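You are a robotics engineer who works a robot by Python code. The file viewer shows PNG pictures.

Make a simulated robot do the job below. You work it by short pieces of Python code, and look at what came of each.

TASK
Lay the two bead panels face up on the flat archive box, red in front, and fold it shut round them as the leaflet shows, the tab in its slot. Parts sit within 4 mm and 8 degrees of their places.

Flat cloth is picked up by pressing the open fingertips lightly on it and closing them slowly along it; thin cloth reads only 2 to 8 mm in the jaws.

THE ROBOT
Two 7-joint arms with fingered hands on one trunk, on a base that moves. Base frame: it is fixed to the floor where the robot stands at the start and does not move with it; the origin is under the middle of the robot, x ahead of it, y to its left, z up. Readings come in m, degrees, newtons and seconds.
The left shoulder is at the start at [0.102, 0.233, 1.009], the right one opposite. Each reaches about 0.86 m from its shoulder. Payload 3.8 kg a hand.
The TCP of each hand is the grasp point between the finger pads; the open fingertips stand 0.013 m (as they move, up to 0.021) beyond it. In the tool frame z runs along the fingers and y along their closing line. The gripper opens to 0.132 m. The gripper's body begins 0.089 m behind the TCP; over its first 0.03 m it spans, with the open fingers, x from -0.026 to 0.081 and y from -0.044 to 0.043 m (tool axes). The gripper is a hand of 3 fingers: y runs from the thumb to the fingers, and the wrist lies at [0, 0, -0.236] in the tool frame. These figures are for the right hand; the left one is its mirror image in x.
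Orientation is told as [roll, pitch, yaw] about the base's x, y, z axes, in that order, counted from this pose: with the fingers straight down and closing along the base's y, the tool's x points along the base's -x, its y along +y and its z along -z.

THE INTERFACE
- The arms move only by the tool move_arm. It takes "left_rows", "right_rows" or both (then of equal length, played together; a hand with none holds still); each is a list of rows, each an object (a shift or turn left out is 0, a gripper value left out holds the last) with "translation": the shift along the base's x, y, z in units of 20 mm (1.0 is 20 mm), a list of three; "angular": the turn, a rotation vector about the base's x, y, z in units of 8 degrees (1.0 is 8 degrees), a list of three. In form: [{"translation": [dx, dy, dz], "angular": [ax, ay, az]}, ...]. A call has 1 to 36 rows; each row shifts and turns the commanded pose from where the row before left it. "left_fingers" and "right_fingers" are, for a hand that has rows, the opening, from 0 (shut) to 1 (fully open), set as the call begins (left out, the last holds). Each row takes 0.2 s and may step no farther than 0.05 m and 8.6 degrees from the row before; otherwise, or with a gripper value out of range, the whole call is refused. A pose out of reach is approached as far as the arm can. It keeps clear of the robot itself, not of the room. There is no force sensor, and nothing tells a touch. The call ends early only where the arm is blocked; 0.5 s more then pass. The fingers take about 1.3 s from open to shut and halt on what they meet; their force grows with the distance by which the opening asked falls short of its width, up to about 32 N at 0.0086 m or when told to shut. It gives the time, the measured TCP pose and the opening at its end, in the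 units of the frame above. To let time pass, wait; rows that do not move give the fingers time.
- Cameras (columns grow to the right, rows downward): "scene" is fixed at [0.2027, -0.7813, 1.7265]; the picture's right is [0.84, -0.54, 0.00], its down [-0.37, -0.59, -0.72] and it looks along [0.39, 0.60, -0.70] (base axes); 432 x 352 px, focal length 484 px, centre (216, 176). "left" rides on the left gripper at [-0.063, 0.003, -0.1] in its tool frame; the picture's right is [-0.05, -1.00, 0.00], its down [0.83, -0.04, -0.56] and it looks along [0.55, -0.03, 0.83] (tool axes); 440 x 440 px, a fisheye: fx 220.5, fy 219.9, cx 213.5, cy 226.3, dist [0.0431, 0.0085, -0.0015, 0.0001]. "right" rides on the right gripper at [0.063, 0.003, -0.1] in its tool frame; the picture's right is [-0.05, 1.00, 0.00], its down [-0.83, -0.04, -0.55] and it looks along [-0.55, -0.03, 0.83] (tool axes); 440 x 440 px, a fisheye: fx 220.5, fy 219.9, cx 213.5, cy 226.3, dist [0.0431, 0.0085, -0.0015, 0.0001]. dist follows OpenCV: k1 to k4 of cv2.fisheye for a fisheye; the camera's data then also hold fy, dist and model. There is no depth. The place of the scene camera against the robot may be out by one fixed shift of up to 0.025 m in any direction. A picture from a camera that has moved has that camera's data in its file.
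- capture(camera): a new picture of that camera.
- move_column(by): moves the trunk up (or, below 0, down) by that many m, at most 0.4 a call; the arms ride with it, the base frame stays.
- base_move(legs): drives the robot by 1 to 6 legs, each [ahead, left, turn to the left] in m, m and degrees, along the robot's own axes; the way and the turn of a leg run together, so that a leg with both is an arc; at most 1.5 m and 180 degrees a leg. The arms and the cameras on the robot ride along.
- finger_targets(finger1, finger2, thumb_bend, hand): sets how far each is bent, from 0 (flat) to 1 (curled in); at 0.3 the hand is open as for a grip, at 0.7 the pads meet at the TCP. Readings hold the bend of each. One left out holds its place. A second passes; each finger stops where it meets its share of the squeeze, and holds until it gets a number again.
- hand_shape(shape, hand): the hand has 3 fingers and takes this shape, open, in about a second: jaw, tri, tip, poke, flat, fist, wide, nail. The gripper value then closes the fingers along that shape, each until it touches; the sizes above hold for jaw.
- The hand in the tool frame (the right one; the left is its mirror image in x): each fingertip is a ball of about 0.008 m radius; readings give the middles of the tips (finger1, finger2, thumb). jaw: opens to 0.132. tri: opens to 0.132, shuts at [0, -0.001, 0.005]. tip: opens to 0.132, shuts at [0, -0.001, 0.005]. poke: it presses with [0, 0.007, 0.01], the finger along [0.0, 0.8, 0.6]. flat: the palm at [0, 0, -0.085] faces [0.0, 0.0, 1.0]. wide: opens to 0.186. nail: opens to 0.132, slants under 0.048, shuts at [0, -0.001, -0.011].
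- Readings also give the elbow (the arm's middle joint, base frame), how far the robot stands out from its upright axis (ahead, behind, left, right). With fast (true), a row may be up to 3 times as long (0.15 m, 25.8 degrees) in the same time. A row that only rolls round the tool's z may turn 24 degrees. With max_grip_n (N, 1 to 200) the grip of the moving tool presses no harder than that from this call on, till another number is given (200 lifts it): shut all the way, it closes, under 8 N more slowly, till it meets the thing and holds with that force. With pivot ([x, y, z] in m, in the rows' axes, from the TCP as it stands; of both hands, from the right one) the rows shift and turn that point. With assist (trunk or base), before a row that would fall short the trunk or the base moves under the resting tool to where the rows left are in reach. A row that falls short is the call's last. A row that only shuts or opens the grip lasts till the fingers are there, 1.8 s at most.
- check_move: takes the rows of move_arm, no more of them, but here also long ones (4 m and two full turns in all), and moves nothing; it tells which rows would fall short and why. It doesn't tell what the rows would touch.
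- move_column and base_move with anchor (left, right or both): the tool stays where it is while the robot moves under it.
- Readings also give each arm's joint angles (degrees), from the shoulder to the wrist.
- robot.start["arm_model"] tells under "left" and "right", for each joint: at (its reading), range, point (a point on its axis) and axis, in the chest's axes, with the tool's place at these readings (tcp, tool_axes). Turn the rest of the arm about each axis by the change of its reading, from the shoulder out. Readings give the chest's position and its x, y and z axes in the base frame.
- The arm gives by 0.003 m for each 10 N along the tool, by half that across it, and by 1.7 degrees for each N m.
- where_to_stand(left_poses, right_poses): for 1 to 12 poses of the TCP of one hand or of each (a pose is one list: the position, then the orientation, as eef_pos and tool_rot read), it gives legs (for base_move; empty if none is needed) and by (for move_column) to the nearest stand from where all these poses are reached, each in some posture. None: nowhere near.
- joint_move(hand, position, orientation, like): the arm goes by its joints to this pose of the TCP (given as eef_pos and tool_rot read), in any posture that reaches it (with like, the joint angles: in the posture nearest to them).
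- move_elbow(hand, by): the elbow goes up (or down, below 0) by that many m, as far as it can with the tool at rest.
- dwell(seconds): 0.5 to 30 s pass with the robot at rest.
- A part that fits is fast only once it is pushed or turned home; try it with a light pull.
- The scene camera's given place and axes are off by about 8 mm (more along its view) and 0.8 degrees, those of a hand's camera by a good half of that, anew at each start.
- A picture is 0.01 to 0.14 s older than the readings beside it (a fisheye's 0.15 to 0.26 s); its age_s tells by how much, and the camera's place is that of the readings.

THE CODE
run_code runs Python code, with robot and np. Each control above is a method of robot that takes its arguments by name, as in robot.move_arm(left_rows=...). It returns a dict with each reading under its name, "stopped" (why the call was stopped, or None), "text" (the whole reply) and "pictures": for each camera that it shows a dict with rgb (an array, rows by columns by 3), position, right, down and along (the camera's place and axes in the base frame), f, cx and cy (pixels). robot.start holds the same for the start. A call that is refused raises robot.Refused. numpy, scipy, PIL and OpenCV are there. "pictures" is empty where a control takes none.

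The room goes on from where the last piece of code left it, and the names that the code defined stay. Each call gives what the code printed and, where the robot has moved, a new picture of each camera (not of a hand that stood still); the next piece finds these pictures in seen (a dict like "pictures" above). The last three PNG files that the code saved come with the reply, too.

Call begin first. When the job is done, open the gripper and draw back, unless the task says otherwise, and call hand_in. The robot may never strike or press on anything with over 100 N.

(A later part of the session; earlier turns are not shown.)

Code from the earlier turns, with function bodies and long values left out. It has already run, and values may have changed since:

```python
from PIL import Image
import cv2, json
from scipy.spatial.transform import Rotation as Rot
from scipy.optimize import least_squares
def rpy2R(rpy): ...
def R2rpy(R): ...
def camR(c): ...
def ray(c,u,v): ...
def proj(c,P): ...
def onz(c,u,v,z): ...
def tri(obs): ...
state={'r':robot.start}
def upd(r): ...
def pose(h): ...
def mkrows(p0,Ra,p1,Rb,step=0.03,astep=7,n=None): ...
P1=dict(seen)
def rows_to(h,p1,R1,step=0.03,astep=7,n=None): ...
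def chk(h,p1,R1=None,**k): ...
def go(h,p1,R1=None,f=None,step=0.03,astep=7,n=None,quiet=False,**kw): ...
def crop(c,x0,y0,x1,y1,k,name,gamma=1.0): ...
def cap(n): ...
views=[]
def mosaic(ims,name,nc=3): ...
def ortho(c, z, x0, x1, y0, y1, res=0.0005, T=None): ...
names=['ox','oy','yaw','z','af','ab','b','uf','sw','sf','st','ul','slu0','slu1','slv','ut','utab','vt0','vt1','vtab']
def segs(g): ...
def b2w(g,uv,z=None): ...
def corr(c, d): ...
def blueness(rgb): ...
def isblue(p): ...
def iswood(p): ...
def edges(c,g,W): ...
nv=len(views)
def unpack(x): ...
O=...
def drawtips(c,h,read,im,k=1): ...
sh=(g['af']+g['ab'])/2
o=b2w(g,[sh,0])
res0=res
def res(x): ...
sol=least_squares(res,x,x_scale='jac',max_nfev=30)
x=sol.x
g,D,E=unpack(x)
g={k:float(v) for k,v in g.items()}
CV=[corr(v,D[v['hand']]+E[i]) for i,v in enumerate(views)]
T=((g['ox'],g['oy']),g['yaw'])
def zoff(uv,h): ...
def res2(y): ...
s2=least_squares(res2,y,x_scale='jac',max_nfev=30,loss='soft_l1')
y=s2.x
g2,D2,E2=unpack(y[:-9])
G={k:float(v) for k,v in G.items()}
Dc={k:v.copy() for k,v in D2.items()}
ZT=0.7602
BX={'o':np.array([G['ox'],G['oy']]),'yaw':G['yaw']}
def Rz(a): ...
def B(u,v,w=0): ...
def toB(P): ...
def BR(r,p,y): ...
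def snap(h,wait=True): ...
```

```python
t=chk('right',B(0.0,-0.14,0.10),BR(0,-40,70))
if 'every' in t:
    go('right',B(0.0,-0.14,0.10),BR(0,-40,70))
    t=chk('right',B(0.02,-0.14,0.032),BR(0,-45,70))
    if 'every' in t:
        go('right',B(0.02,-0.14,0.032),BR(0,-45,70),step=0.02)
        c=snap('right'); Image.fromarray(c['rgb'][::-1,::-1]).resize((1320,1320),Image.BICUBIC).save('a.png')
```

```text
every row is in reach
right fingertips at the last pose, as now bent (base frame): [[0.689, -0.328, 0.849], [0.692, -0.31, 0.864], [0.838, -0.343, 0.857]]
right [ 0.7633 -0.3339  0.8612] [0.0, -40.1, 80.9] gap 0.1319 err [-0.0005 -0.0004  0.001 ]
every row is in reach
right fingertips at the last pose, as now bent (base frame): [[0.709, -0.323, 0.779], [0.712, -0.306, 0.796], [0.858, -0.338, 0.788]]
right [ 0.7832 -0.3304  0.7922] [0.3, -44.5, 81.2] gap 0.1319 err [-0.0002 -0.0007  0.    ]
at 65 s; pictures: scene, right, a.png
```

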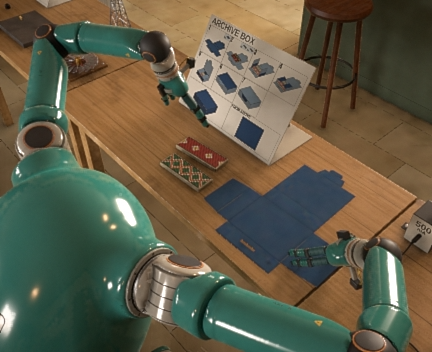

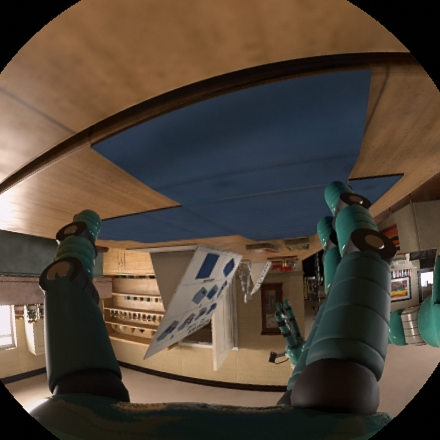

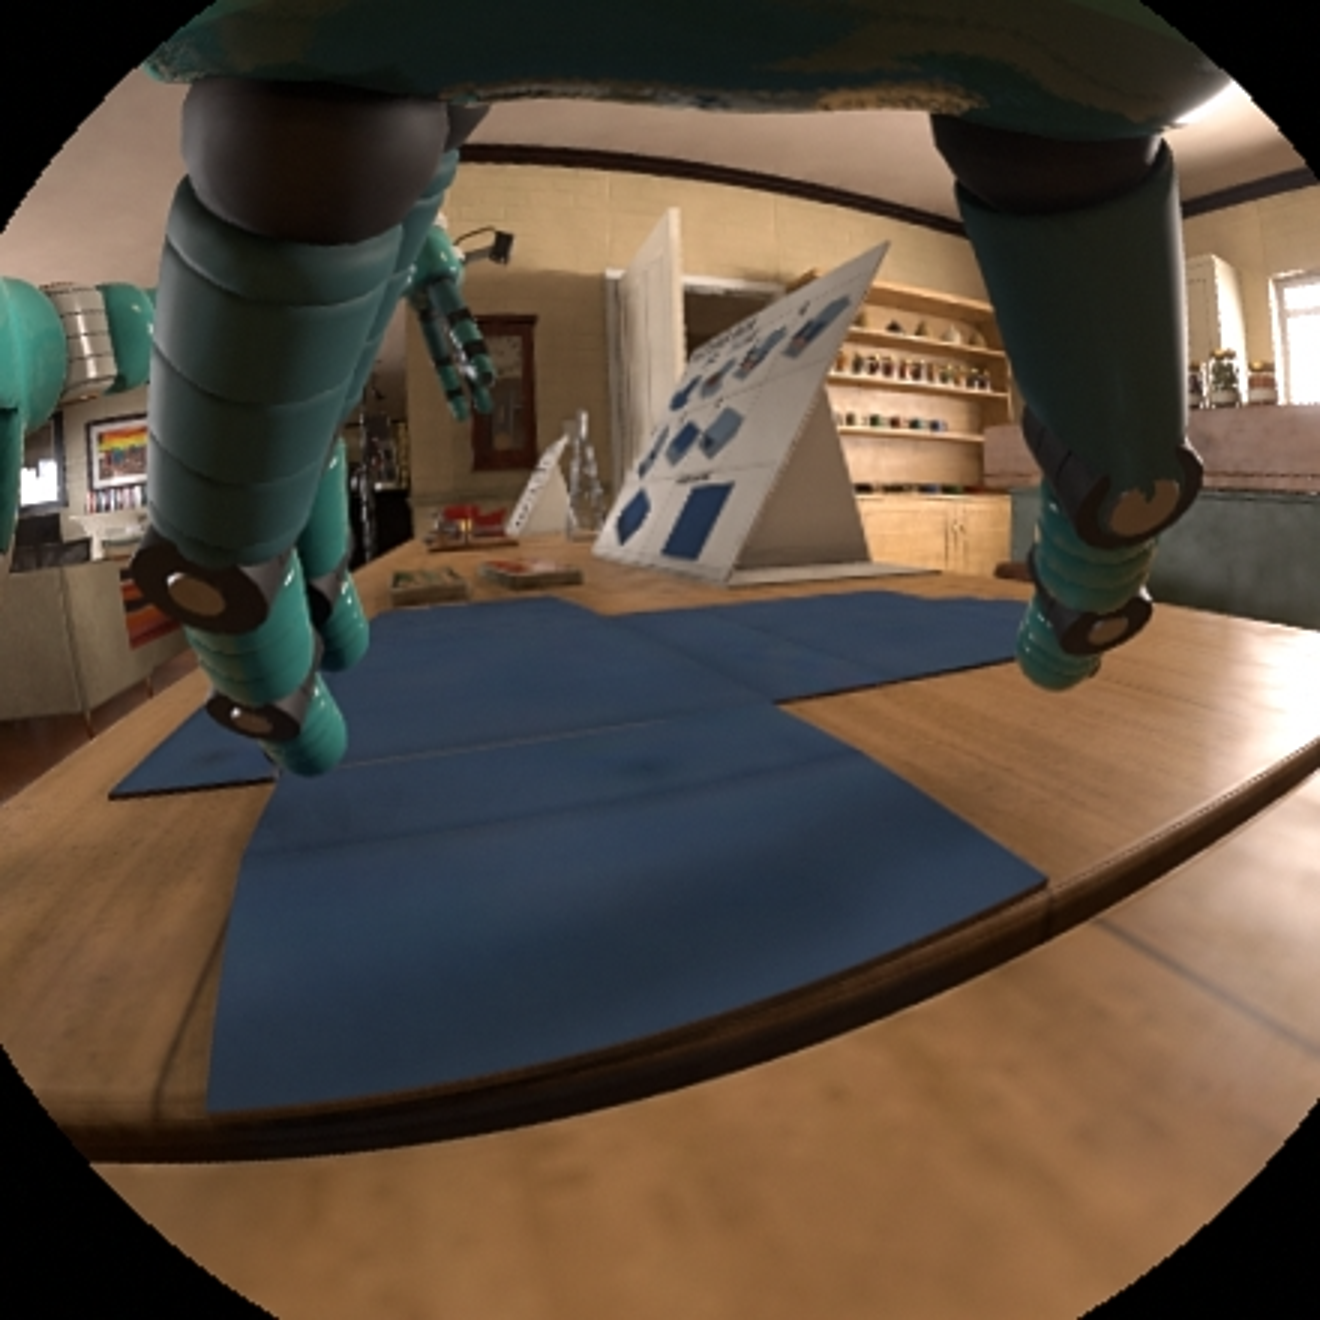

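```python
go('right',B(0.0,-0.14,0.12),BR(0,-40,70))
go('right',B(0.05,-0.02,0.14),BR(0,0,70))
chk('left',B(0.05,0.10,0.14),BR(0,-56,-90))
for p,o in [(B(0.05,0.12,0.12),BR(0,-56,-90)),(B(0.05,0.12,0.10),BR(0,-80,-70)),(B(0.0,0.10,0.08),BR(0,-75,-60))]:
    chk('left',p,o)
```

```text
right [ 0.7638 -0.3308  0.8804] [-0.1, -40.2, 80.7] gap 0.1319 err [0.     0.0027 0.0002]
right [ 0.7899 -0.2052  0.9003] [-0.2, 0.1, 80.7] gap 0.1319 err [-0.0003  0.001   0.0001]
every row is in reach
left fingertips at the last pose, as now bent (base frame): [[0.843, -0.082, 0.909], [0.84, -0.069, 0.889], [0.695, -0.103, 0.899]]
every row is in reach
left fingertips at the last pose, as now bent (base frame): [[0.839, -0.063, 0.888], [0.836, -0.05, 0.868], [0.691, -0.083, 0.878]]
every row is in reach
left fingertips at the last pose, as now bent (base frame): [[0.83, -0.034, 0.871], [0.828, -0.031, 0.848], [0.701, -0.108, 0.86]]
every row is in reach
left fingertips at the last pose, as now bent (base frame): [[0.78, -0.053, 0.851], [0.776, -0.048, 0.828], [0.664, -0.147, 0.839]]
at 67 s; pictures: scene, right
```

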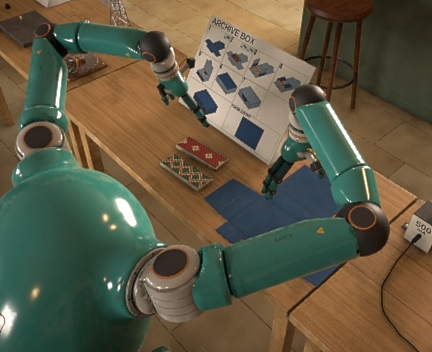

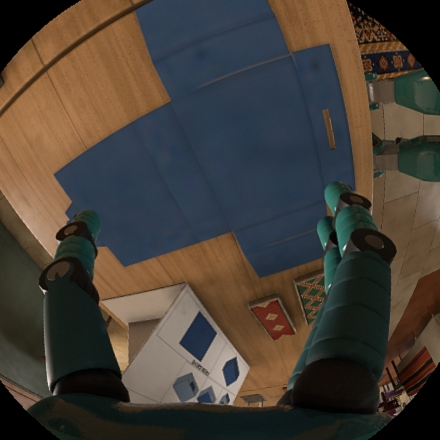

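```python
t=chk('right',B(0.05,-0.03,0.19),BR(0,0,105))
if 'every' in t: go('right',B(0.05,-0.03,0.19),BR(0,0,105))
d=np.array([np.cos(np.radians(105)),np.sin(np.radians(105))])
pl=B(0.05+0.06*d[0],-0.03+0.06*d[1],0.125)
pm=B(0.05+0.15*d[0],-0.03+0.15*d[1],0.14)
t=chk('left',pm,BR(0,-85,-75))
```

```text
every row is in reach
right fingertips at the last pose, as now bent (base frame): [[0.731, -0.262, 0.944], [0.721, -0.241, 0.944], [0.86, -0.186, 0.945]]
right [ 0.7927 -0.2187  0.9487] [0.2, 0.1, 116.4] gap 0.1319 err [ 0.0006 -0.0027 -0.0015]
every row is in reach
left fingertips at the last pose, as now bent (base frame): [[0.795, -0.053, 0.913], [0.794, -0.051, 0.889], [0.66, -0.116, 0.901]]
at 69 s; pictures: scene, right
```

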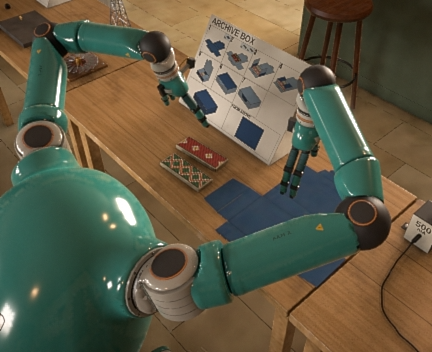

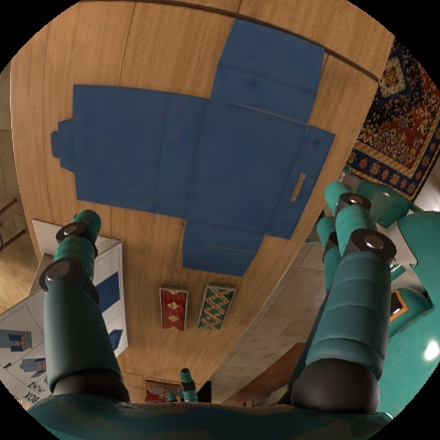

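```python
go('left',pm,BR(0,-85,-75))
go('left',pl,BR(0,-90,-75))
def sideview(c,h,name=None,res=0.0003,y0=-0.1,y1=0.1,z0=-0.12,z1=0.04,x=0.0):
    p,R=pose(h); ys=np.arange(y0,y1,res); zs=np.arange(z0,z1,res)
    Z,Y=np.meshgrid(zs,ys,indexing='ij'); P=p+np.stack([np.full_like(Y,x),Y,Z],-1)@R.T
    uv=proj(c,P).astype(np.float32); im=cv2.remap(c['rgb'],uv[...,0],uv[...,1],cv2.INTER_CUBIC)
    im=(255*(im/255.)**0.6).astype(np.uint8)
    for yy in np.arange(-0.1,0.1,0.01):
        for zz in np.arange(-0.12,0.04,0.01): cv2.circle(im,(int(round((yy-y0)/res)),int(round((zz-z0)/res))),2 if abs(yy)>1e-6 and abs(zz)>1e-6 else 3,(255,255,0),-1 if abs(yy)<1e-6 or abs(zz)<1e-6 else 1)
    return im
def tips(h): return np.array(state['r'][h+'_fingertips'])
def setf(h,f,n=1,**kw):
    return upd(robot.move_arm(**{h+'_rows':[{}]*n,h+'_fingers':f},**kw))
ims=[]
def shot(label):
    c=snap('left'); r=state['r']; print(label,r['right_finger_gap'],r['right_bend'],r['right_fingertips']); im=sideview(c,'right'); cv2.putText(im,label,(5,20),0,0.7,(255,255,255),2); ims.append(im)
shot('jaw1')
upd(robot.hand_shape(shape='nail',hand='right')); shot('nail1')
for f in (0.6,0.36,0.2,0.0):
    setf('right',f); shot('nail%g'%f)
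mosaic(ims[:4],'a.png',2); mosaic(ims[4:],'b.png',2)
```

```text
left [ 0.7266 -0.0797  0.901 ] [3.3, -84.9, -67.3] gap 0.1318 err [0.0001 0.0014 0.0008]
left [ 0.7651 -0.161   0.8858] [-80.2, -89.7, 15.6] gap 0.1318 err [-0.0007  0.0011  0.0006]
jaw1 0.1319 [0.3, 0.3, 0.3] [[0.0118, 0.0736, 0.005], [-0.0113, 0.0747, 0.005], [-0.0001, -0.075, 0.0042]]
nail1 0.1319 [0.3, 0.3, 0.3] [[0.0118, 0.0736, 0.005], [-0.0113, 0.0747, 0.005], [-0.0001, -0.075, 0.0042]]
nail0.6 0.0788 [0.46, 0.46, 0.47] [[0.0117, 0.0475, 0.005], [-0.0121, 0.048, 0.0044], [-0.0001, -0.0493, 0.0045]]
nail0.36 0.0486 [0.59, 0.59, 0.42] [[0.0117, 0.0329, -0.0109], [-0.0117, 0.0324, -0.0112], [0.0004, -0.033, -0.0113]]
nail0.2 0.0255 [0.67, 0.67, 0.5] [[0.0126, 0.0208, -0.0112], [-0.0118, 0.0212, -0.0106], [-0.0001, -0.0217, -0.0124]]
nail0 0.0 [0.78, 0.78, 0.89] [[0.0117, 0.0006, -0.0129], [-0.012, 0.0015, -0.0129], [0.0001, -0.0029, -0.0134]]
at 84 s; pictures: scene, right, left, a.png, b.png
```

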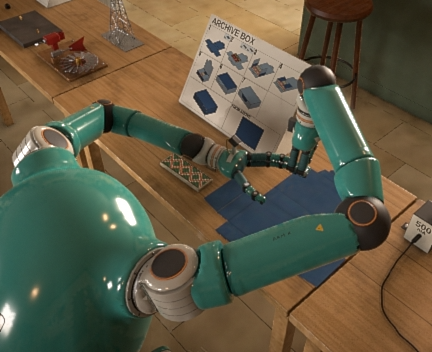

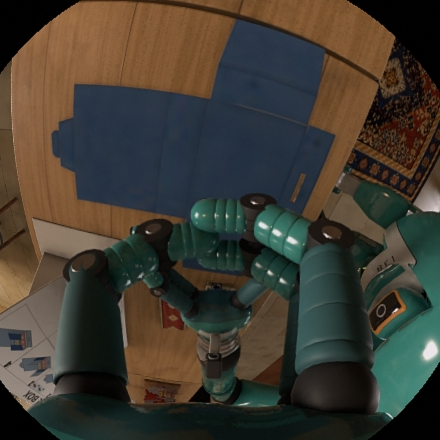

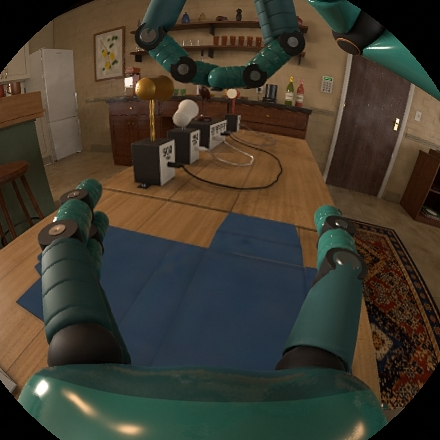

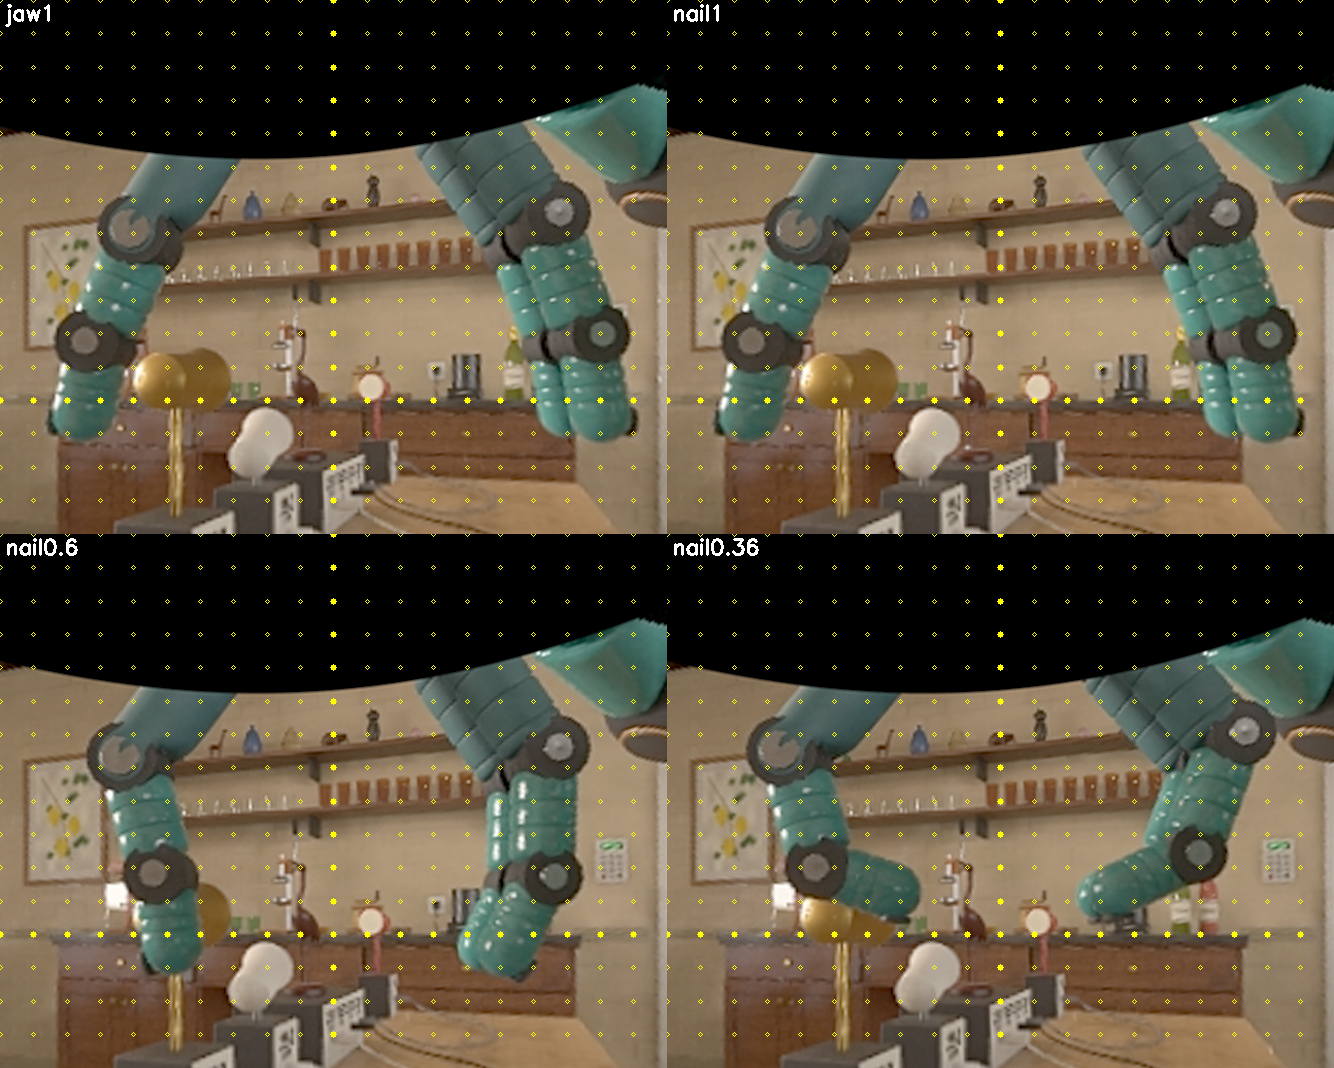

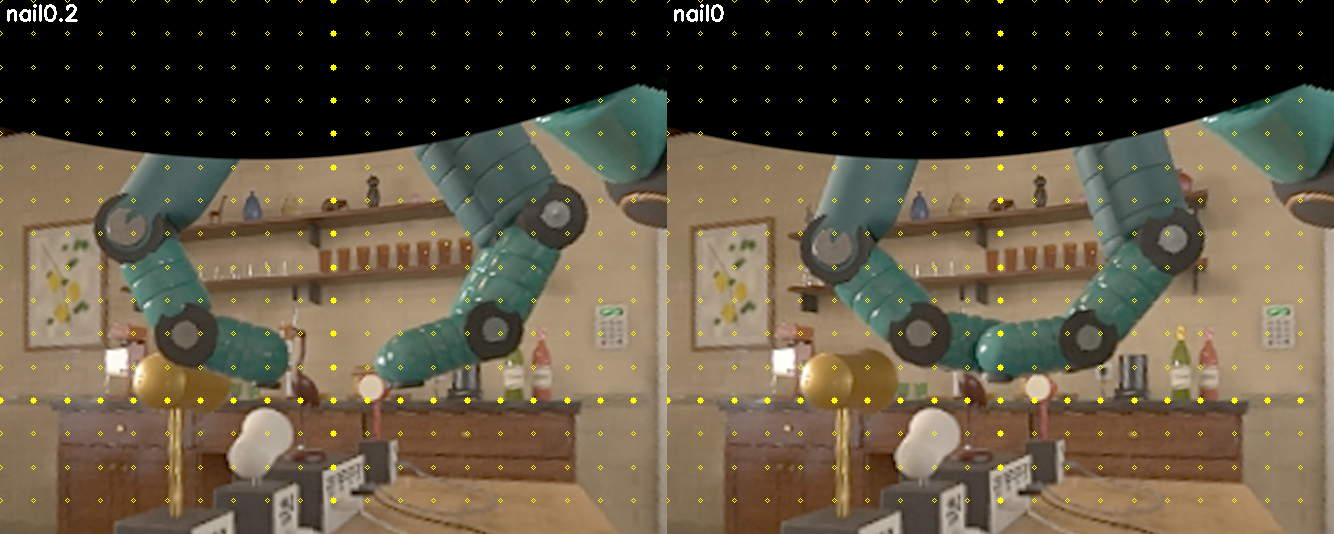

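```python
setf('right',0.2)
go('left',B(0.05-0.02*d[0],-0.03-0.02*d[1],0.155),BR(0,-90,-75))
c=snap('left'); print(tips('right'))
Image.fromarray(sideview(c,'right',res=0.0001,y0=-0.06,y1=0.06,z0=-0.04,z1=0.01,x=0.0)).save('a.png')
go('left',pl+[0,0,0.03],BR(0,-90,-75))
ims=[]
for s in ('poke','flat','fist'):
    upd(robot.hand_shape(shape=s,hand='right')); shot(s)
upd(robot.hand_shape(shape='tip',hand='right')); setf('right',0); shot('tip0')
mosaic(ims,'b.png',2)
ims=[]
upd(robot.hand_shape(shape='jaw',hand='right')); 
for f in (0.6,0.3,0.0):
    setf('right',f); shot('jaw%g'%f)
upd(robot.hand_shape(shape='wide',hand='right')); shot('wide')
mosaic(ims,'c.png',2)
```

```text
left [ 0.8014 -0.2322  0.9145] [115.8, -89.6, 179.9] gap 0.1318 err [ 0.0006  0.0018 -0.0007]
[[ 0.0117  0.0211 -0.0107]
 [-0.0117  0.0212 -0.0106]
 [-0.0001 -0.0218 -0.012 ]]
left [ 0.7657 -0.1637  0.9152] [-81.3, -89.5, 17.3] gap 0.1318 err [-0.0001 -0.0016  0.    ]
poke 0.0 [0.74, 0.73, 1.0] [[0.0125, 0.0149, -0.0204], [-0.0116, 0.0146, -0.0206], [0.0005, 0.0273, -0.0146]]
flat 0.1261 [0.63, 0.63, 0.16] [[0.0123, 0.0129, 0.0145], [-0.012, 0.0134, 0.0148], [0.0001, 0.0203, 0.0018]]
fist 0.0001 [1.0, 1.0, 0.91] [[0.0119, -0.0346, -0.0752], [-0.012, -0.0342, -0.0758], [-0.0002, 0.0079, -0.0071]]
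tip0 0.0 [0.89, 0.89, 0.82] [[0.0121, -0.028, -0.0177], [-0.0121, -0.0277, -0.0176], [-0.0002, -0.0013, 0.0025]]
jaw0.6 0.0788 [0.46, 0.46, 0.47] [[0.0123, 0.0471, 0.0049], [-0.0121, 0.0473, 0.0053], [0.0002, -0.0482, 0.0041]]
jaw0.3 0.0405 [0.58, 0.59, 0.58] [[0.0124, 0.0268, 0.0047], [-0.0115, 0.0275, 0.0041], [-0.0001, -0.0292, 0.0041]]
jaw0 0.0 [0.73, 0.74, 0.75] [[0.0122, 0.0009, 0.0015], [-0.012, -0.0002, 0.0014], [0.0003, 0.0012, 0.0002]]
wide 0.186 [0.02, 0.02, 0.0] [[0.0118, 0.1022, -0.0138], [-0.0126, 0.1014, -0.0124], [0.0003, -0.1021, -0.0164]]
at 113 s; pictures: scene, right, left, a.png, b.png, c.png
```

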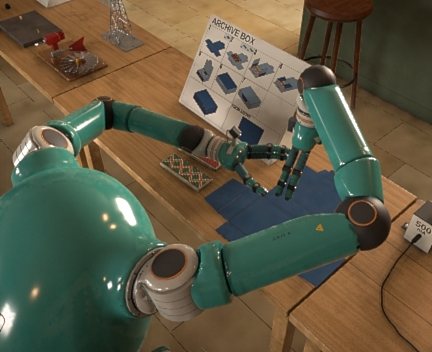

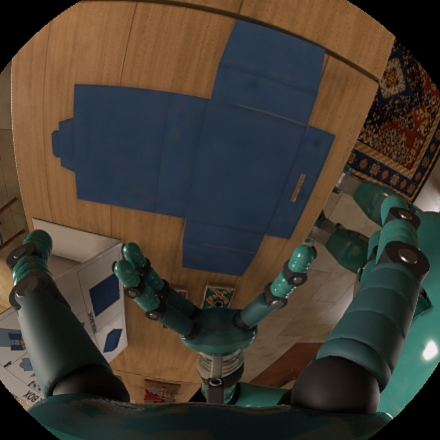

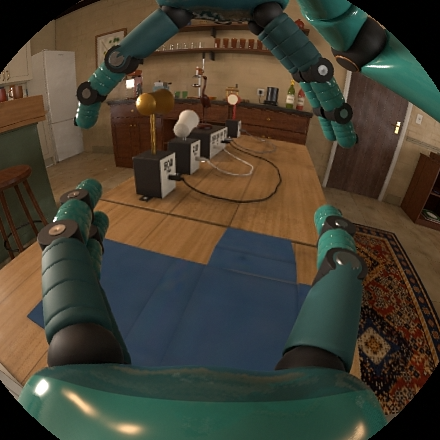

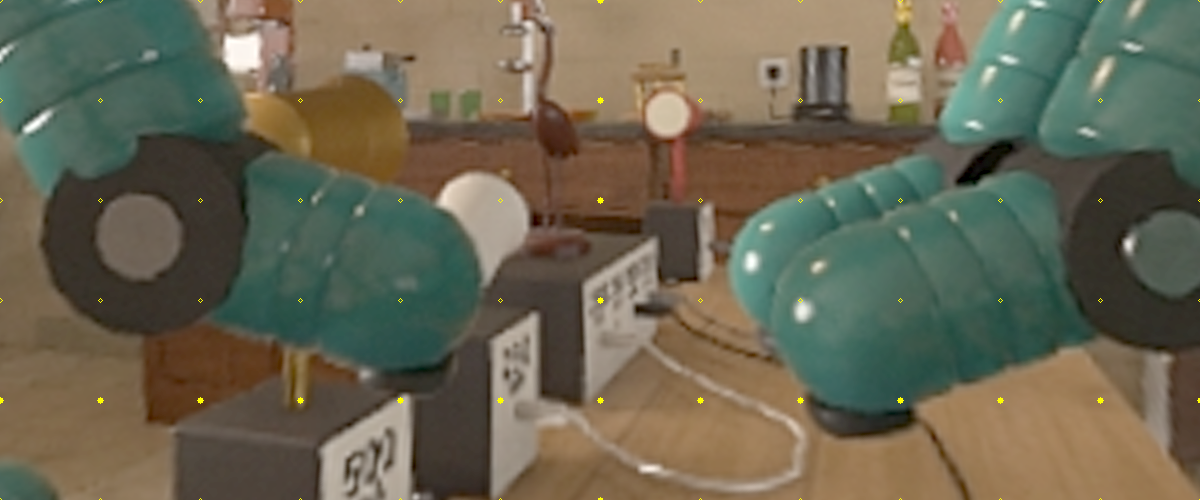

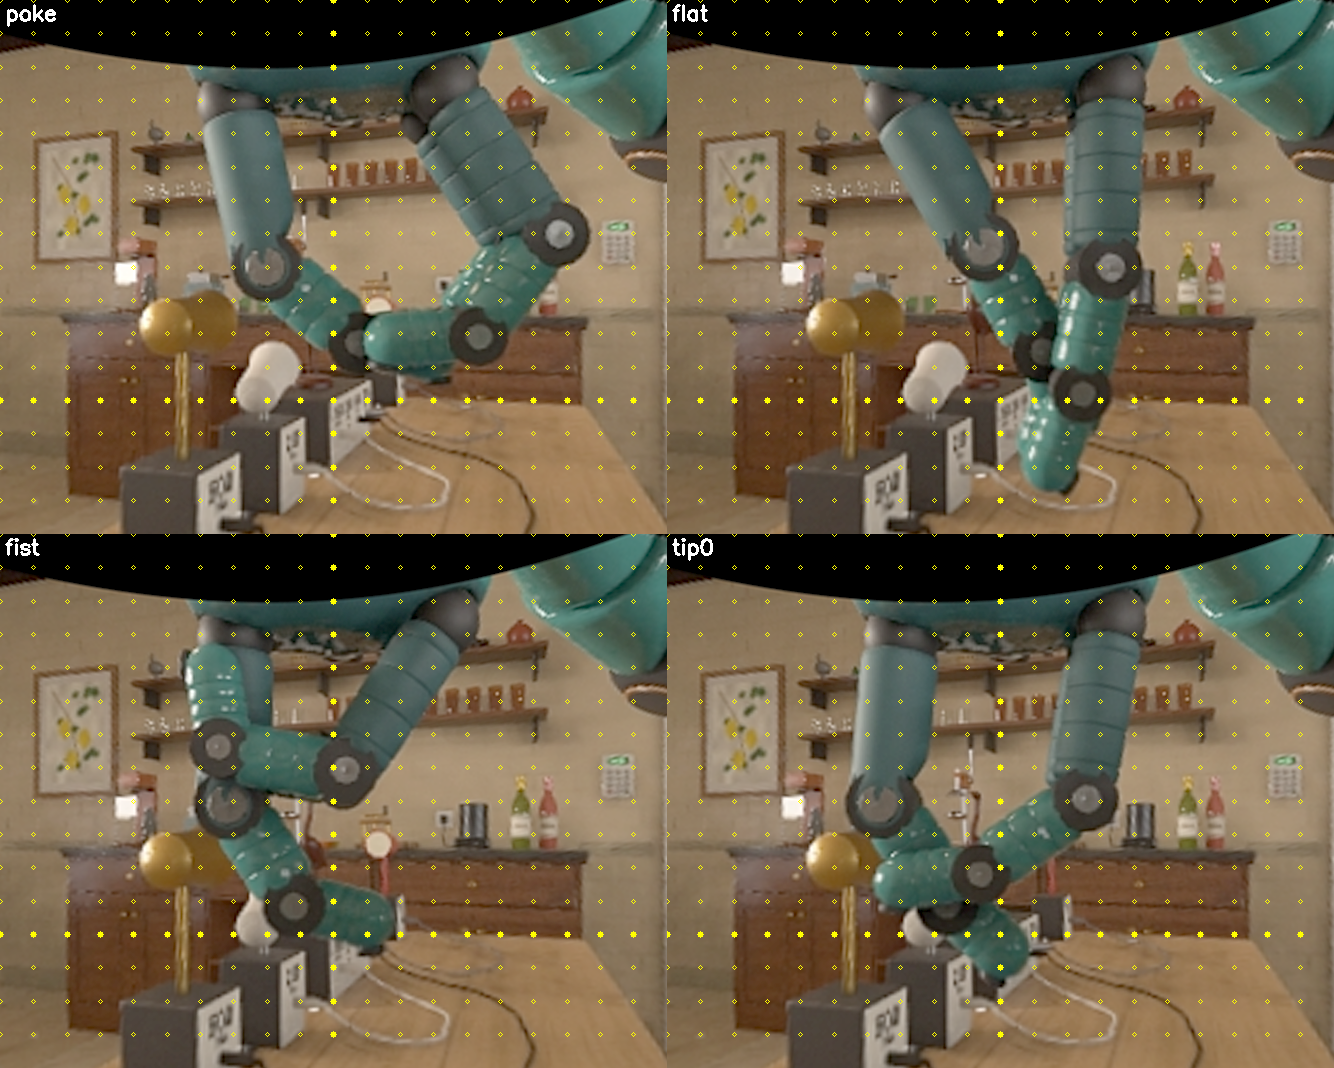

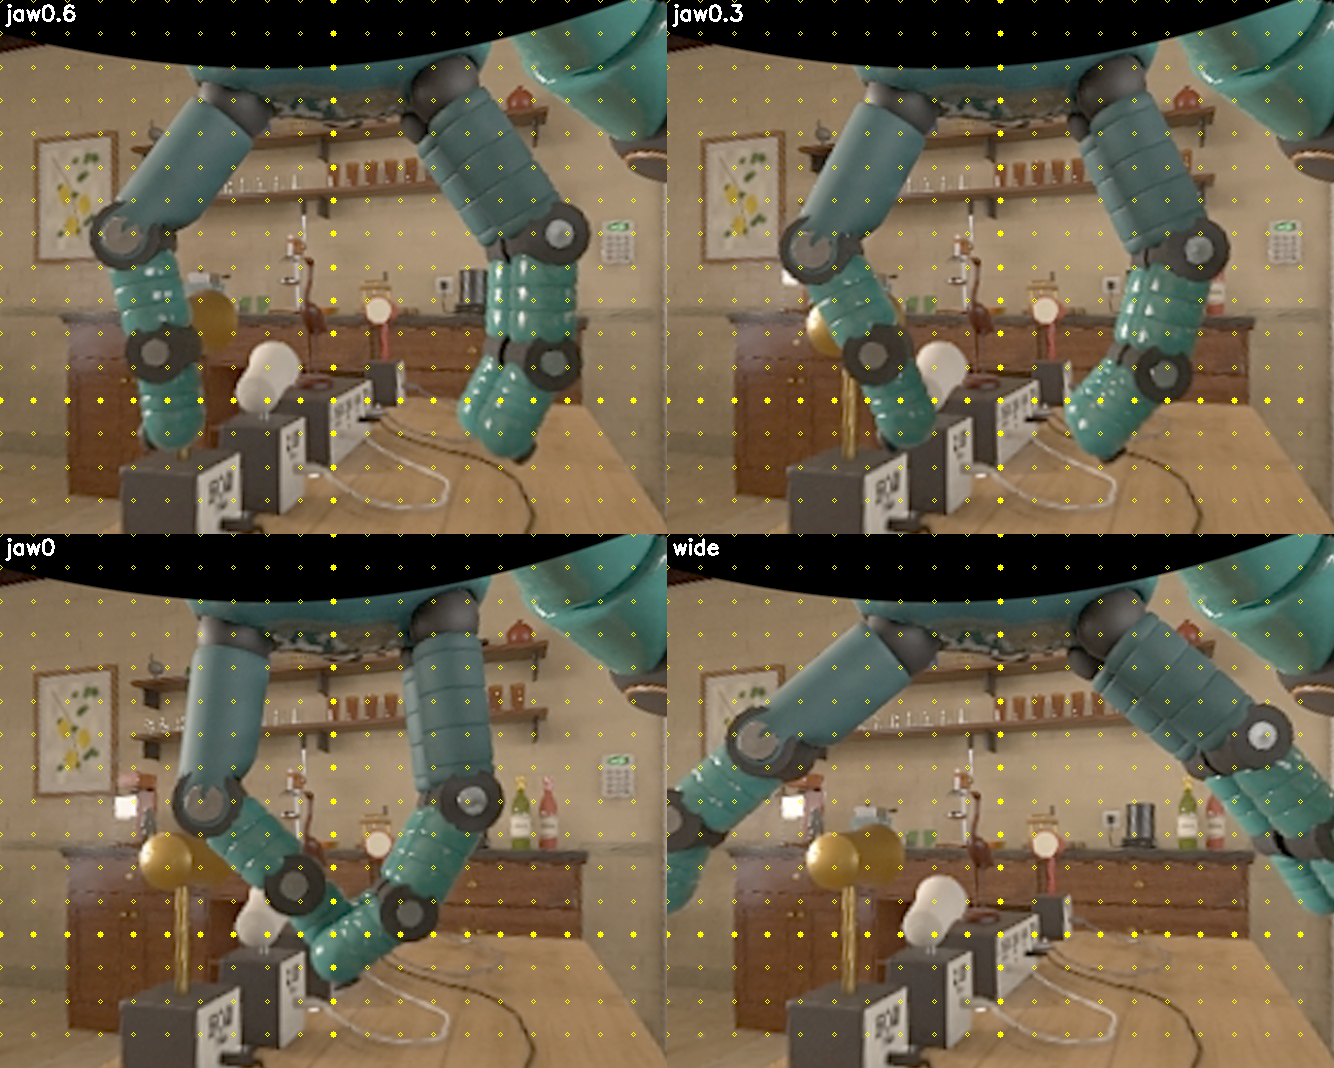

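```python
upd(robot.hand_shape(shape='jaw',hand='right'))
go('left',pm,BR(0,-85,-75))
go('right',B(0.0,-0.22,0.19),BR(0,0,40))
go('left',[0.72,0.10,0.93],[0,-70,-20])
go('left',[0.80,0.17,0.95],[0,-80,9])
cA=snap('left')
go('left',[0.87,0.18,0.95],[0,-80,9],step=0.02)
cB=snap('left')
go('left',[0.78,0.17,0.95],[0,-70,9])
mosaic([cA['rgb'],cB['rgb']],'a.png',2)
def planeview(c,o,ex,ey,w,h,res):
    a=np.arange(-w/2,w/2,res);b=np.arange(-h/2,h/2,res);Bb,A=np.meshgrid(b,a,indexing='ij')
    P=np.asarray(o)+A[...,None]*ex+Bb[...,None]*ey
    uv=proj(c,P).astype(np.float32); return cv2.remap(c['rgb'],uv[...,0],uv[...,1],cv2.INTER_CUBIC)
ex=Rz(8.7)@np.array([0,-1,0]); ey=Rz(8.7)@np.array([-np.sin(np.radians(25)),0,-np.cos(np.radians(25))])
im=planeview(cB,[0.962,0.18,0.965],ex,ey,0.24,0.1,0.00016)
Image.fromarray((255*(im/255.)**0.7).astype(np.uint8)).save('b.png')
```

```text
left [ 0.7256 -0.0828  0.9022] [2.3, -85.0, -65.9] gap 0.1318 err [-0.0009 -0.0017  0.002 ]
right [ 0.7792 -0.4116  0.9507] [0.1, -0.3, 50.7] gap 0.1318 err [0.0003 0.0005 0.0005]
left [0.7228 0.0486 0.9204] [-4.7, -74.3, -28.4] gap 0.1318 err [ 0.0028 -0.0514 -0.0096]
left [0.7376 0.0652 0.9248] [-3.1, -74.9, -23.9] gap 0.1318 err [-0.0624 -0.1048 -0.0252]
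left [0.8355 0.1523 0.9434] [-0.6, -78.4, 0.1] gap 0.1318 err [-0.0345 -0.0277 -0.0066]
left [0.779  0.1698 0.9495] [-0.3, -70.0, 9.1] gap 0.1318 err [-0.001  -0.0002 -0.0005]
at 124 s; pictures: scene, right, left, a.png, b.png
```

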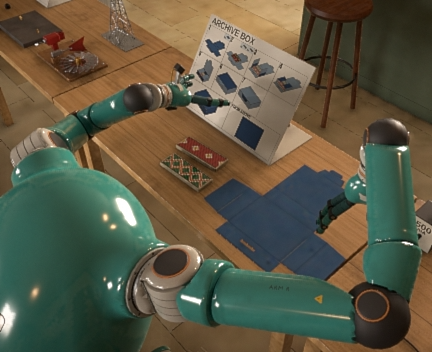

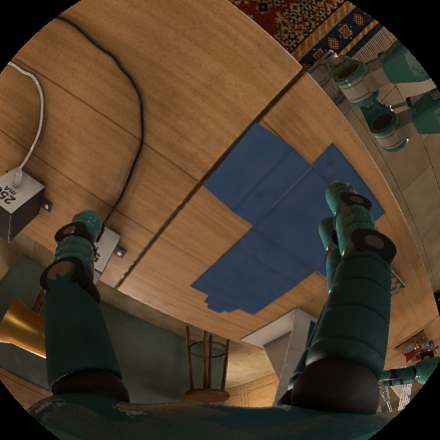

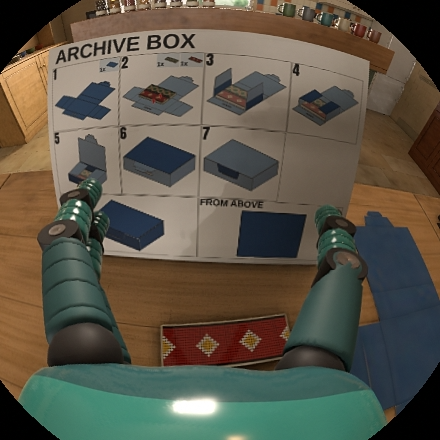

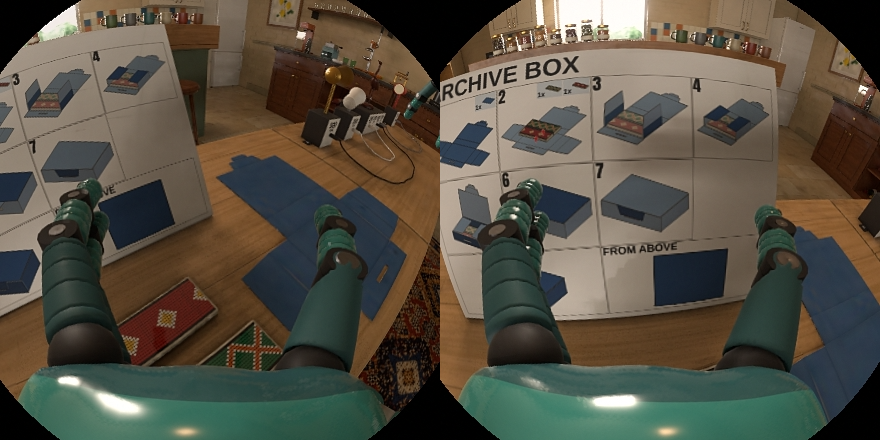

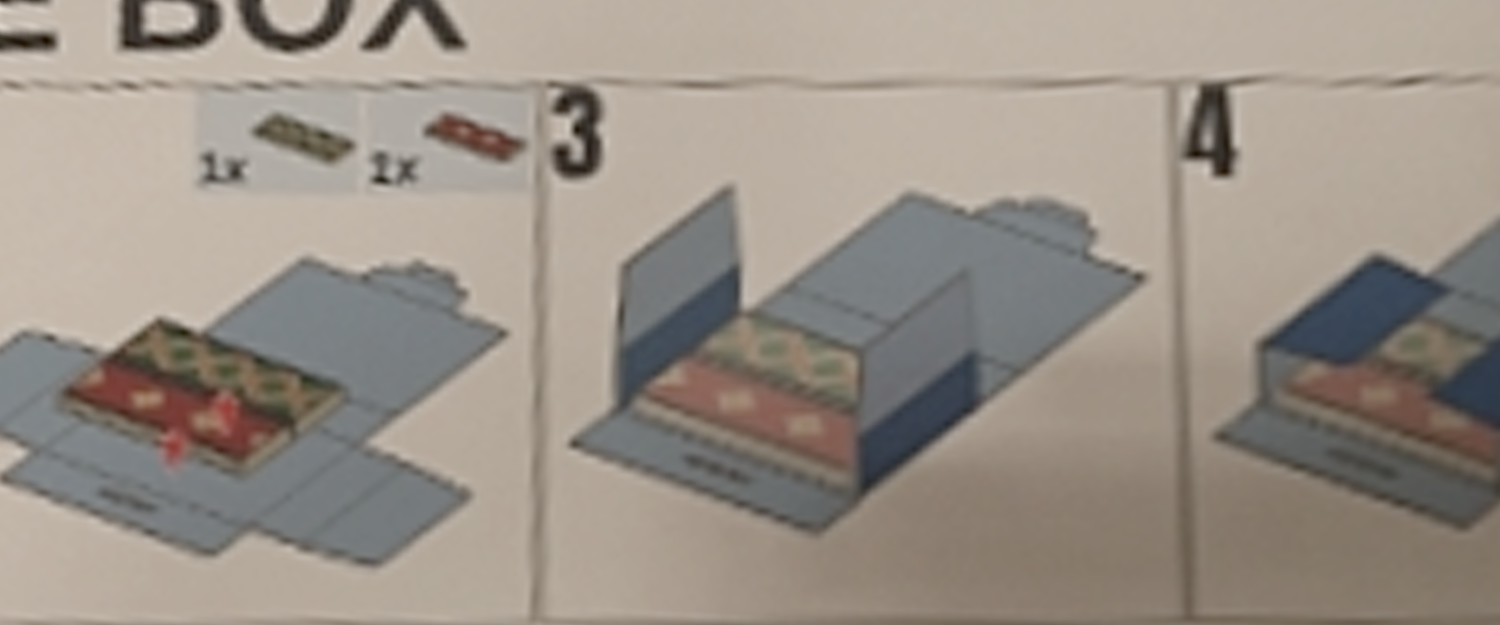

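```python
class Short(Exception): pass
def go(h,p1,R1=None,f=None,step=0.03,astep=7,n=None,quiet=False,tol=0.008,**kw):
    rows=rows_to(h,p1,R1,step,astep,n)
    assert len(rows)<=36
    t=robot.check_move(**{h+'_rows':rows})['text']
    if 'every row is in reach' not in t: raise Short(t)
    a={h+'_rows':rows}
    if f is not None: a[h+'_fingers']=f
    r=upd(robot.move_arm(**a,**kw)); e=np.array(r[h+'_eef_pos'])-p1
    if not quiet: print(h,'B',toB(r[h+'_eef_pos']),R2rpy(Rz(-BX['yaw'])@pose(h)[1]).round(1),'gap',r[h+'_finger_gap'],'err',e@Rz(BX['yaw']))
    if r['stopped'] or np.linalg.norm(e)>tol: raise Short(r['text'])
    return r
print(tri([(cA,*proj(cB,[0.962,0.18,0.965])),(cB,*proj(cB,[0.962,0.18,0.965]))]) if 0 else '')
c0=snap('left')
go('left',[0.84,0.21,0.95],[0,-75,9]); 
go('left',[0.885,0.215,0.945],[0,-75,9],step=0.015); cB=snap('left')
go('left',[0.885,0.205,0.95],[0,-75,9],step=0.015); cC=snap('left')
go('left',[0.78,0.17,0.95],[0,-70,9])
ims=[planeview(c,[0.957,0.215,0.96],ex,ey,0.21,0.08,0.00014) for c in (cB,cC)]
Image.fromarray((255*(np.vstack(ims)/255.)**0.7).astype(np.uint8)).save('b.png')
```

```text
left B [0.1765 0.3796 0.1881] [  1.  -74.9  -2.9] gap 0.1318 err [-0.0012  0.0003 -0.0017]
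left B [0.2234 0.3756 0.1867] [ -0.3 -75.3  -1.6] gap 0.1318 err [ 0.0006 -0.      0.0019]
left B [0.2209 0.3645 0.19  ] [ -0.1 -74.5  -1.7] gap 0.1318 err [-0.     -0.0013  0.0002]
left B [0.1124 0.3523 0.1913] [ -0.6 -70.3  -1.5] gap 0.1318 err [0.0012 0.001  0.0015]
at 130 s; pictures: scene, b.png
```

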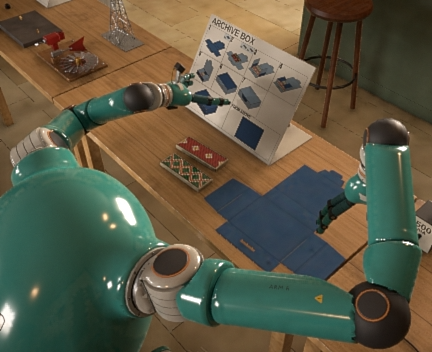

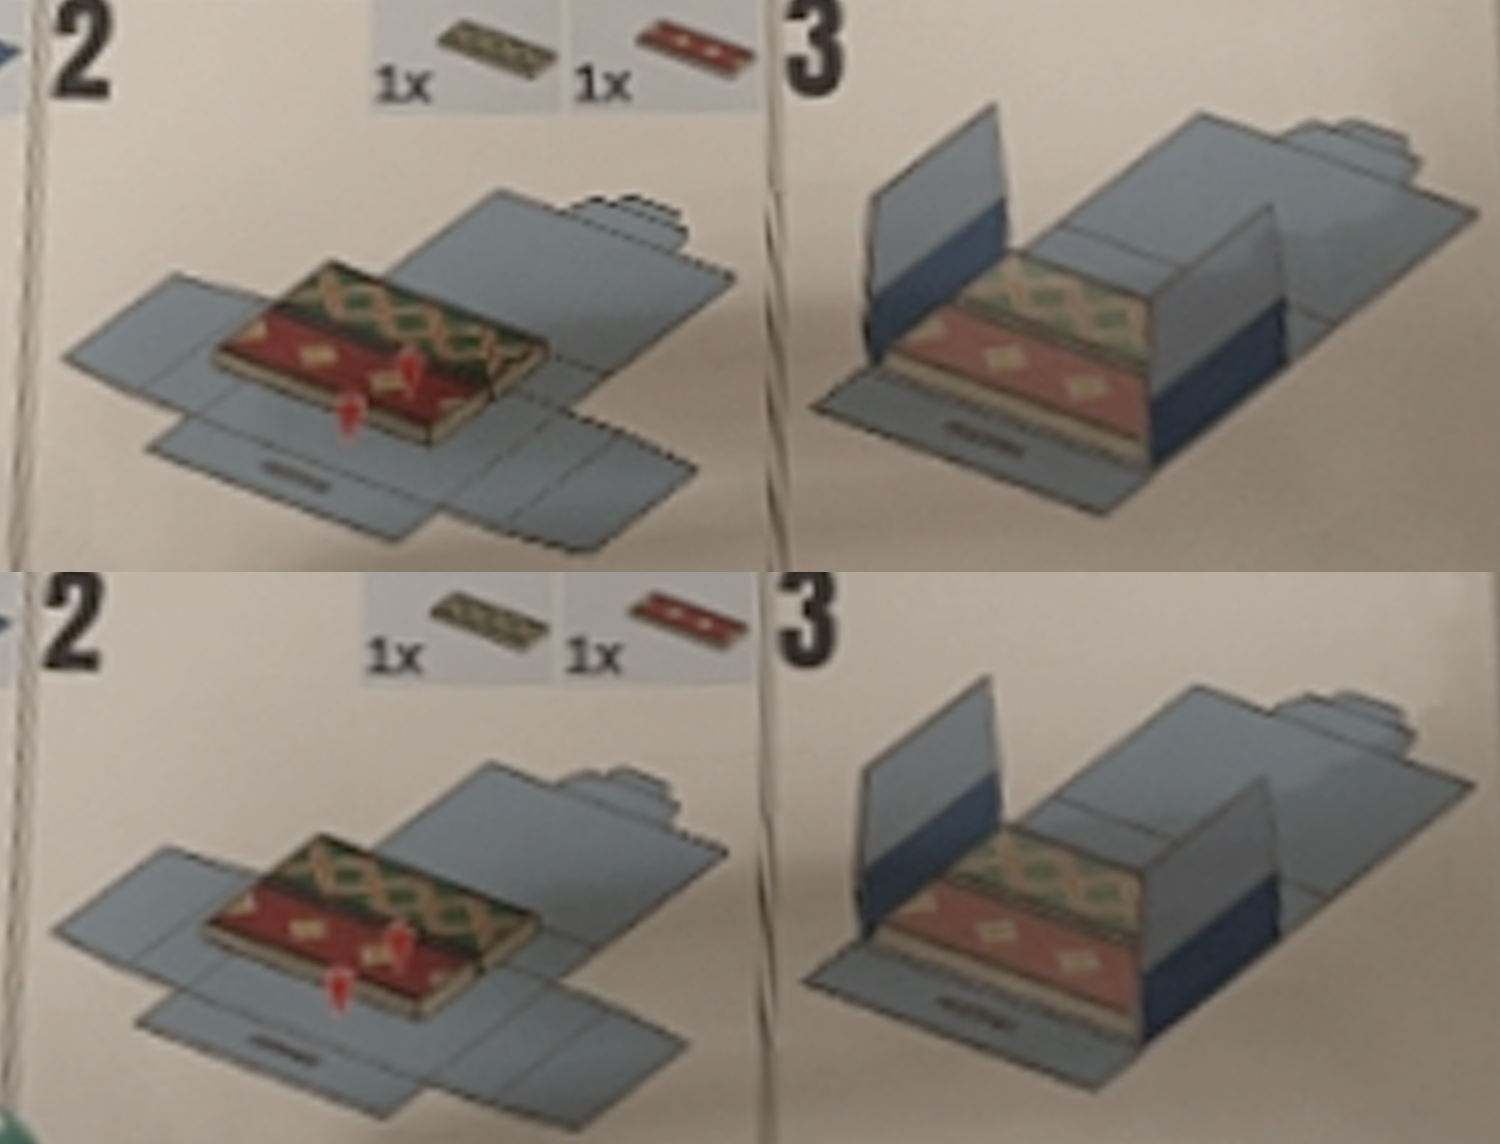

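```python
go('left',B(0.0,0.30,0.15),BR(0,-25,2))
upd(robot.hand_shape(shape='wide',hand='left'))
for f in (0.95,0.85,0.8,0.97):
    setf('left',f); print(f,state['r']['left_finger_gap'],tips('left').tolist())
go('left',B(0.0,0.31,0.08),BR(0,-25,3)); c1=snap('left')
go('left',B(0.03,0.31,0.06),BR(0,0,3)); c2=snap('left')
TB=lambda:(BX['o'],BX['yaw'])
def grid(im,x0,x1,y0,y1,res,sp=0.02):
    im=im.copy()
    for a in np.arange(np.ceil(x0/sp)*sp,x1,sp):
        for b in np.arange(np.ceil(y0/sp)*sp,y1,sp): cv2.drawMarker(im,(int(round((y1-b)/res)),int(round((x1-a)/res))),(0,255,255),0,5)
        cv2.putText(im,'%d'%round(a*1000),(0,int((x1-a)/res)+4),0,0.4,(255,255,255))
    for b in np.arange(np.ceil(y0/sp)*sp,y1,sp): cv2.putText(im,'%d'%round(b*1000),(int((y1-b)/res)-10,12),0,0.4,(255,255,255))
    return im
def top(c,w,x0,x1,y0,y1,res=0.0004,gr=True,gam=0.7):
    im=ortho(c,ZT+w,x0,x1,y0,y1,res,TB()); im=(255*(im/255.)**gam).astype(np.uint8)
    return grid(im,x0,x1,y0,y1,res) if gr else im
Image.fromarray(np.hstack([top(c,0.013,-0.08,0.12,0.2,0.42,0.0003) for c in (c1,c2)])).save('a.png')
```

```text
left B [-0.0032  0.2993  0.148 ] [  0.5 -24.9   2. ] gap 0.1318 err [-0.0032 -0.0007 -0.002 ]
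0.95 0.1765 [[-0.0119, 0.0971, -0.0093], [0.0116, 0.0964, -0.0093], [-0.0002, -0.097, -0.0112]]
0.85 0.155 [[-0.0116, 0.0859, -0.0018], [0.0119, 0.0861, -0.002], [0.0004, -0.0879, -0.0035]]
0.8 0.1466 [[-0.0121, 0.0808, 0.0009], [0.0119, 0.0813, 0.0011], [0.0001, -0.0819, -0.0002]]
0.97 0.1809 [[-0.012, 0.0989, -0.0103], [0.0118, 0.0986, -0.0096], [-0.0007, -0.0994, -0.0126]]
left B [0.0009 0.311  0.0806] [  0.  -25.    2.9] gap 0.1809 err [0.0009 0.001  0.0006]
left B [0.0275 0.3093 0.06  ] [0.4 0.3 2.8] gap 0.1809 err [-0.0025 -0.0007  0.    ]
at 140 s; pictures: scene, left, a.png
```

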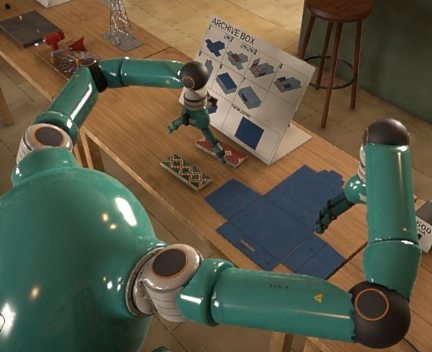

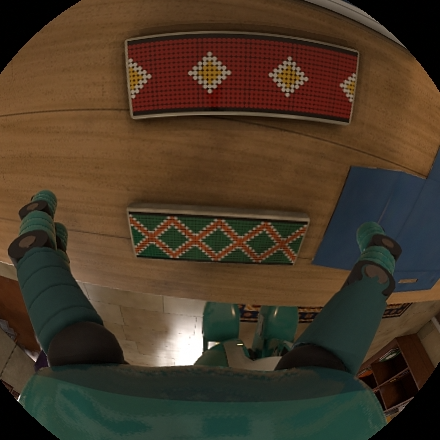

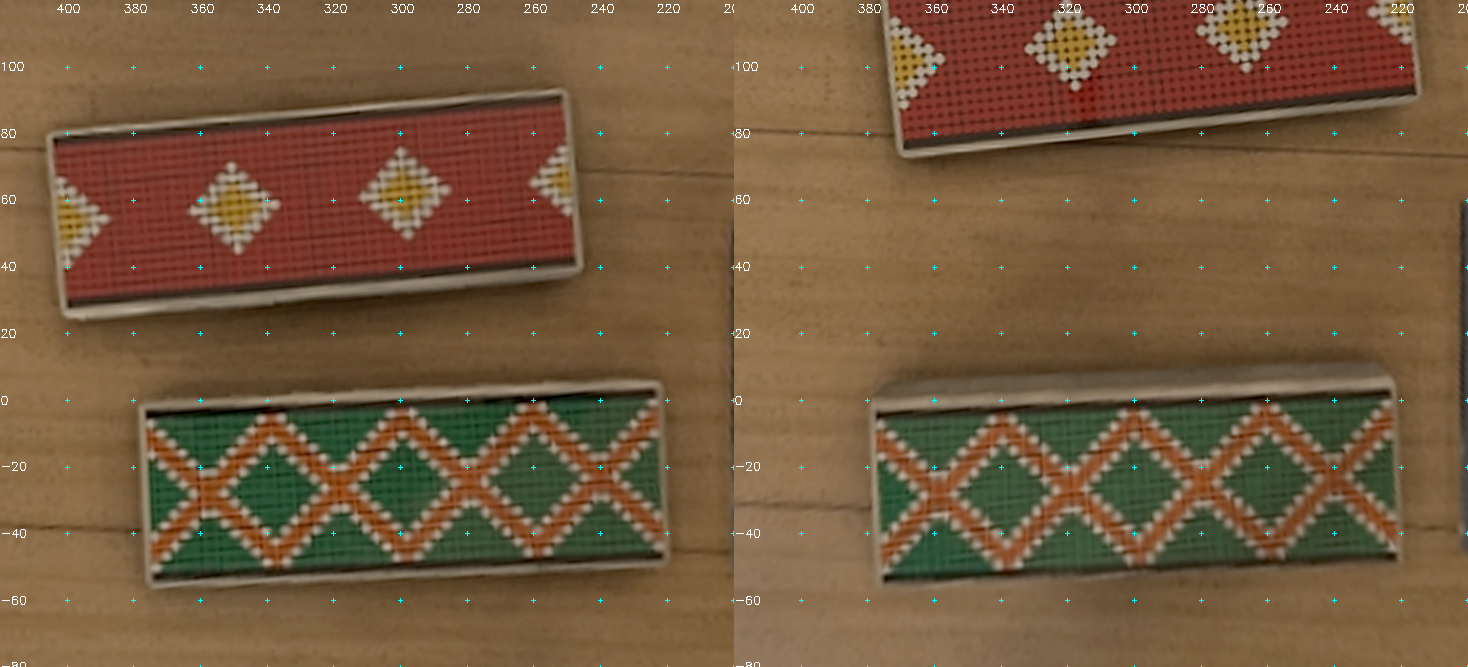

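```python
s1=cap('scene')
a=P1['scene']['rgb'][110:230,140:300]; b=s1['rgb'][110:230,140:300]
Image.fromarray(np.hstack([a,b])).resize((320*4,480),Image.BICUBIC).save('a.png')
print(state['r']['text'])
go('left',B(0.03,0.30,0.10),BR(0,-20,3)); c3=snap('left')
Image.fromarray(top(c3,0.013,-0.08,0.18,0.15,0.42,0.0003)).save('b.png')
```

```text
t: 140.1
left_eef_pos: [0.7061, 0.1129, 0.8201]
left_tool_rot: [0.4, 0.0, 13.7]
left_finger_gap: 0.1809
left_shape: wide
left_bend: [0.06, 0.06, 0.0]
left_fingertips: [[-0.012, 0.0989, -0.0103], [0.0118, 0.0986, -0.0096], [0.0006, -0.0988, -0.0137]]
left_joint angles: [102.7, 66.7, -53.4, 110.5, -87.9, 101.7, -18.8]
left_elbow: [0.5247, 0.3402, 0.9955]
right_eef_pos: [0.7775, -0.4113, 0.9514]
right_tool_rot: [0.1, -0.2, 51.0]
right_finger_gap: 0.1318
right_shape: jaw
right_bend: [0.3, 0.3, 0.27]
right_fingertips: [[0.0121, 0.073, 0.0044], [-0.0122, 0.0742, 0.0047], [-0.0003, -0.0751, 0.0042]]
right_joint angles: [127.3, 96.1, -71.1, 103.9, 109.8, -104.4, -91.1]
right_elbow: [0.5714, -0.6122, 1.1038]
trunk travel left (down, up): [-0.301, 0.18]
robot x, y, heading: [0.2499, -0.1449, 9.8]
stands out: [0.583, 0.289, 0.504, 0.583]
chest position: [0.3036, -0.1389, 1.0023]
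chest axes: [[0.8315, 0.1442, -0.5365], [-0.1709, 0.9853, 0.0], [0.5286, 0.0917, 0.8439]]
left B [0.0314 0.3    0.0994] [ -0.5 -19.6   3.4] gap 0.1809 err [ 0.0014  0.     -0.0006]
at 142 s; pictures: scene, left, a.png, b.png
```

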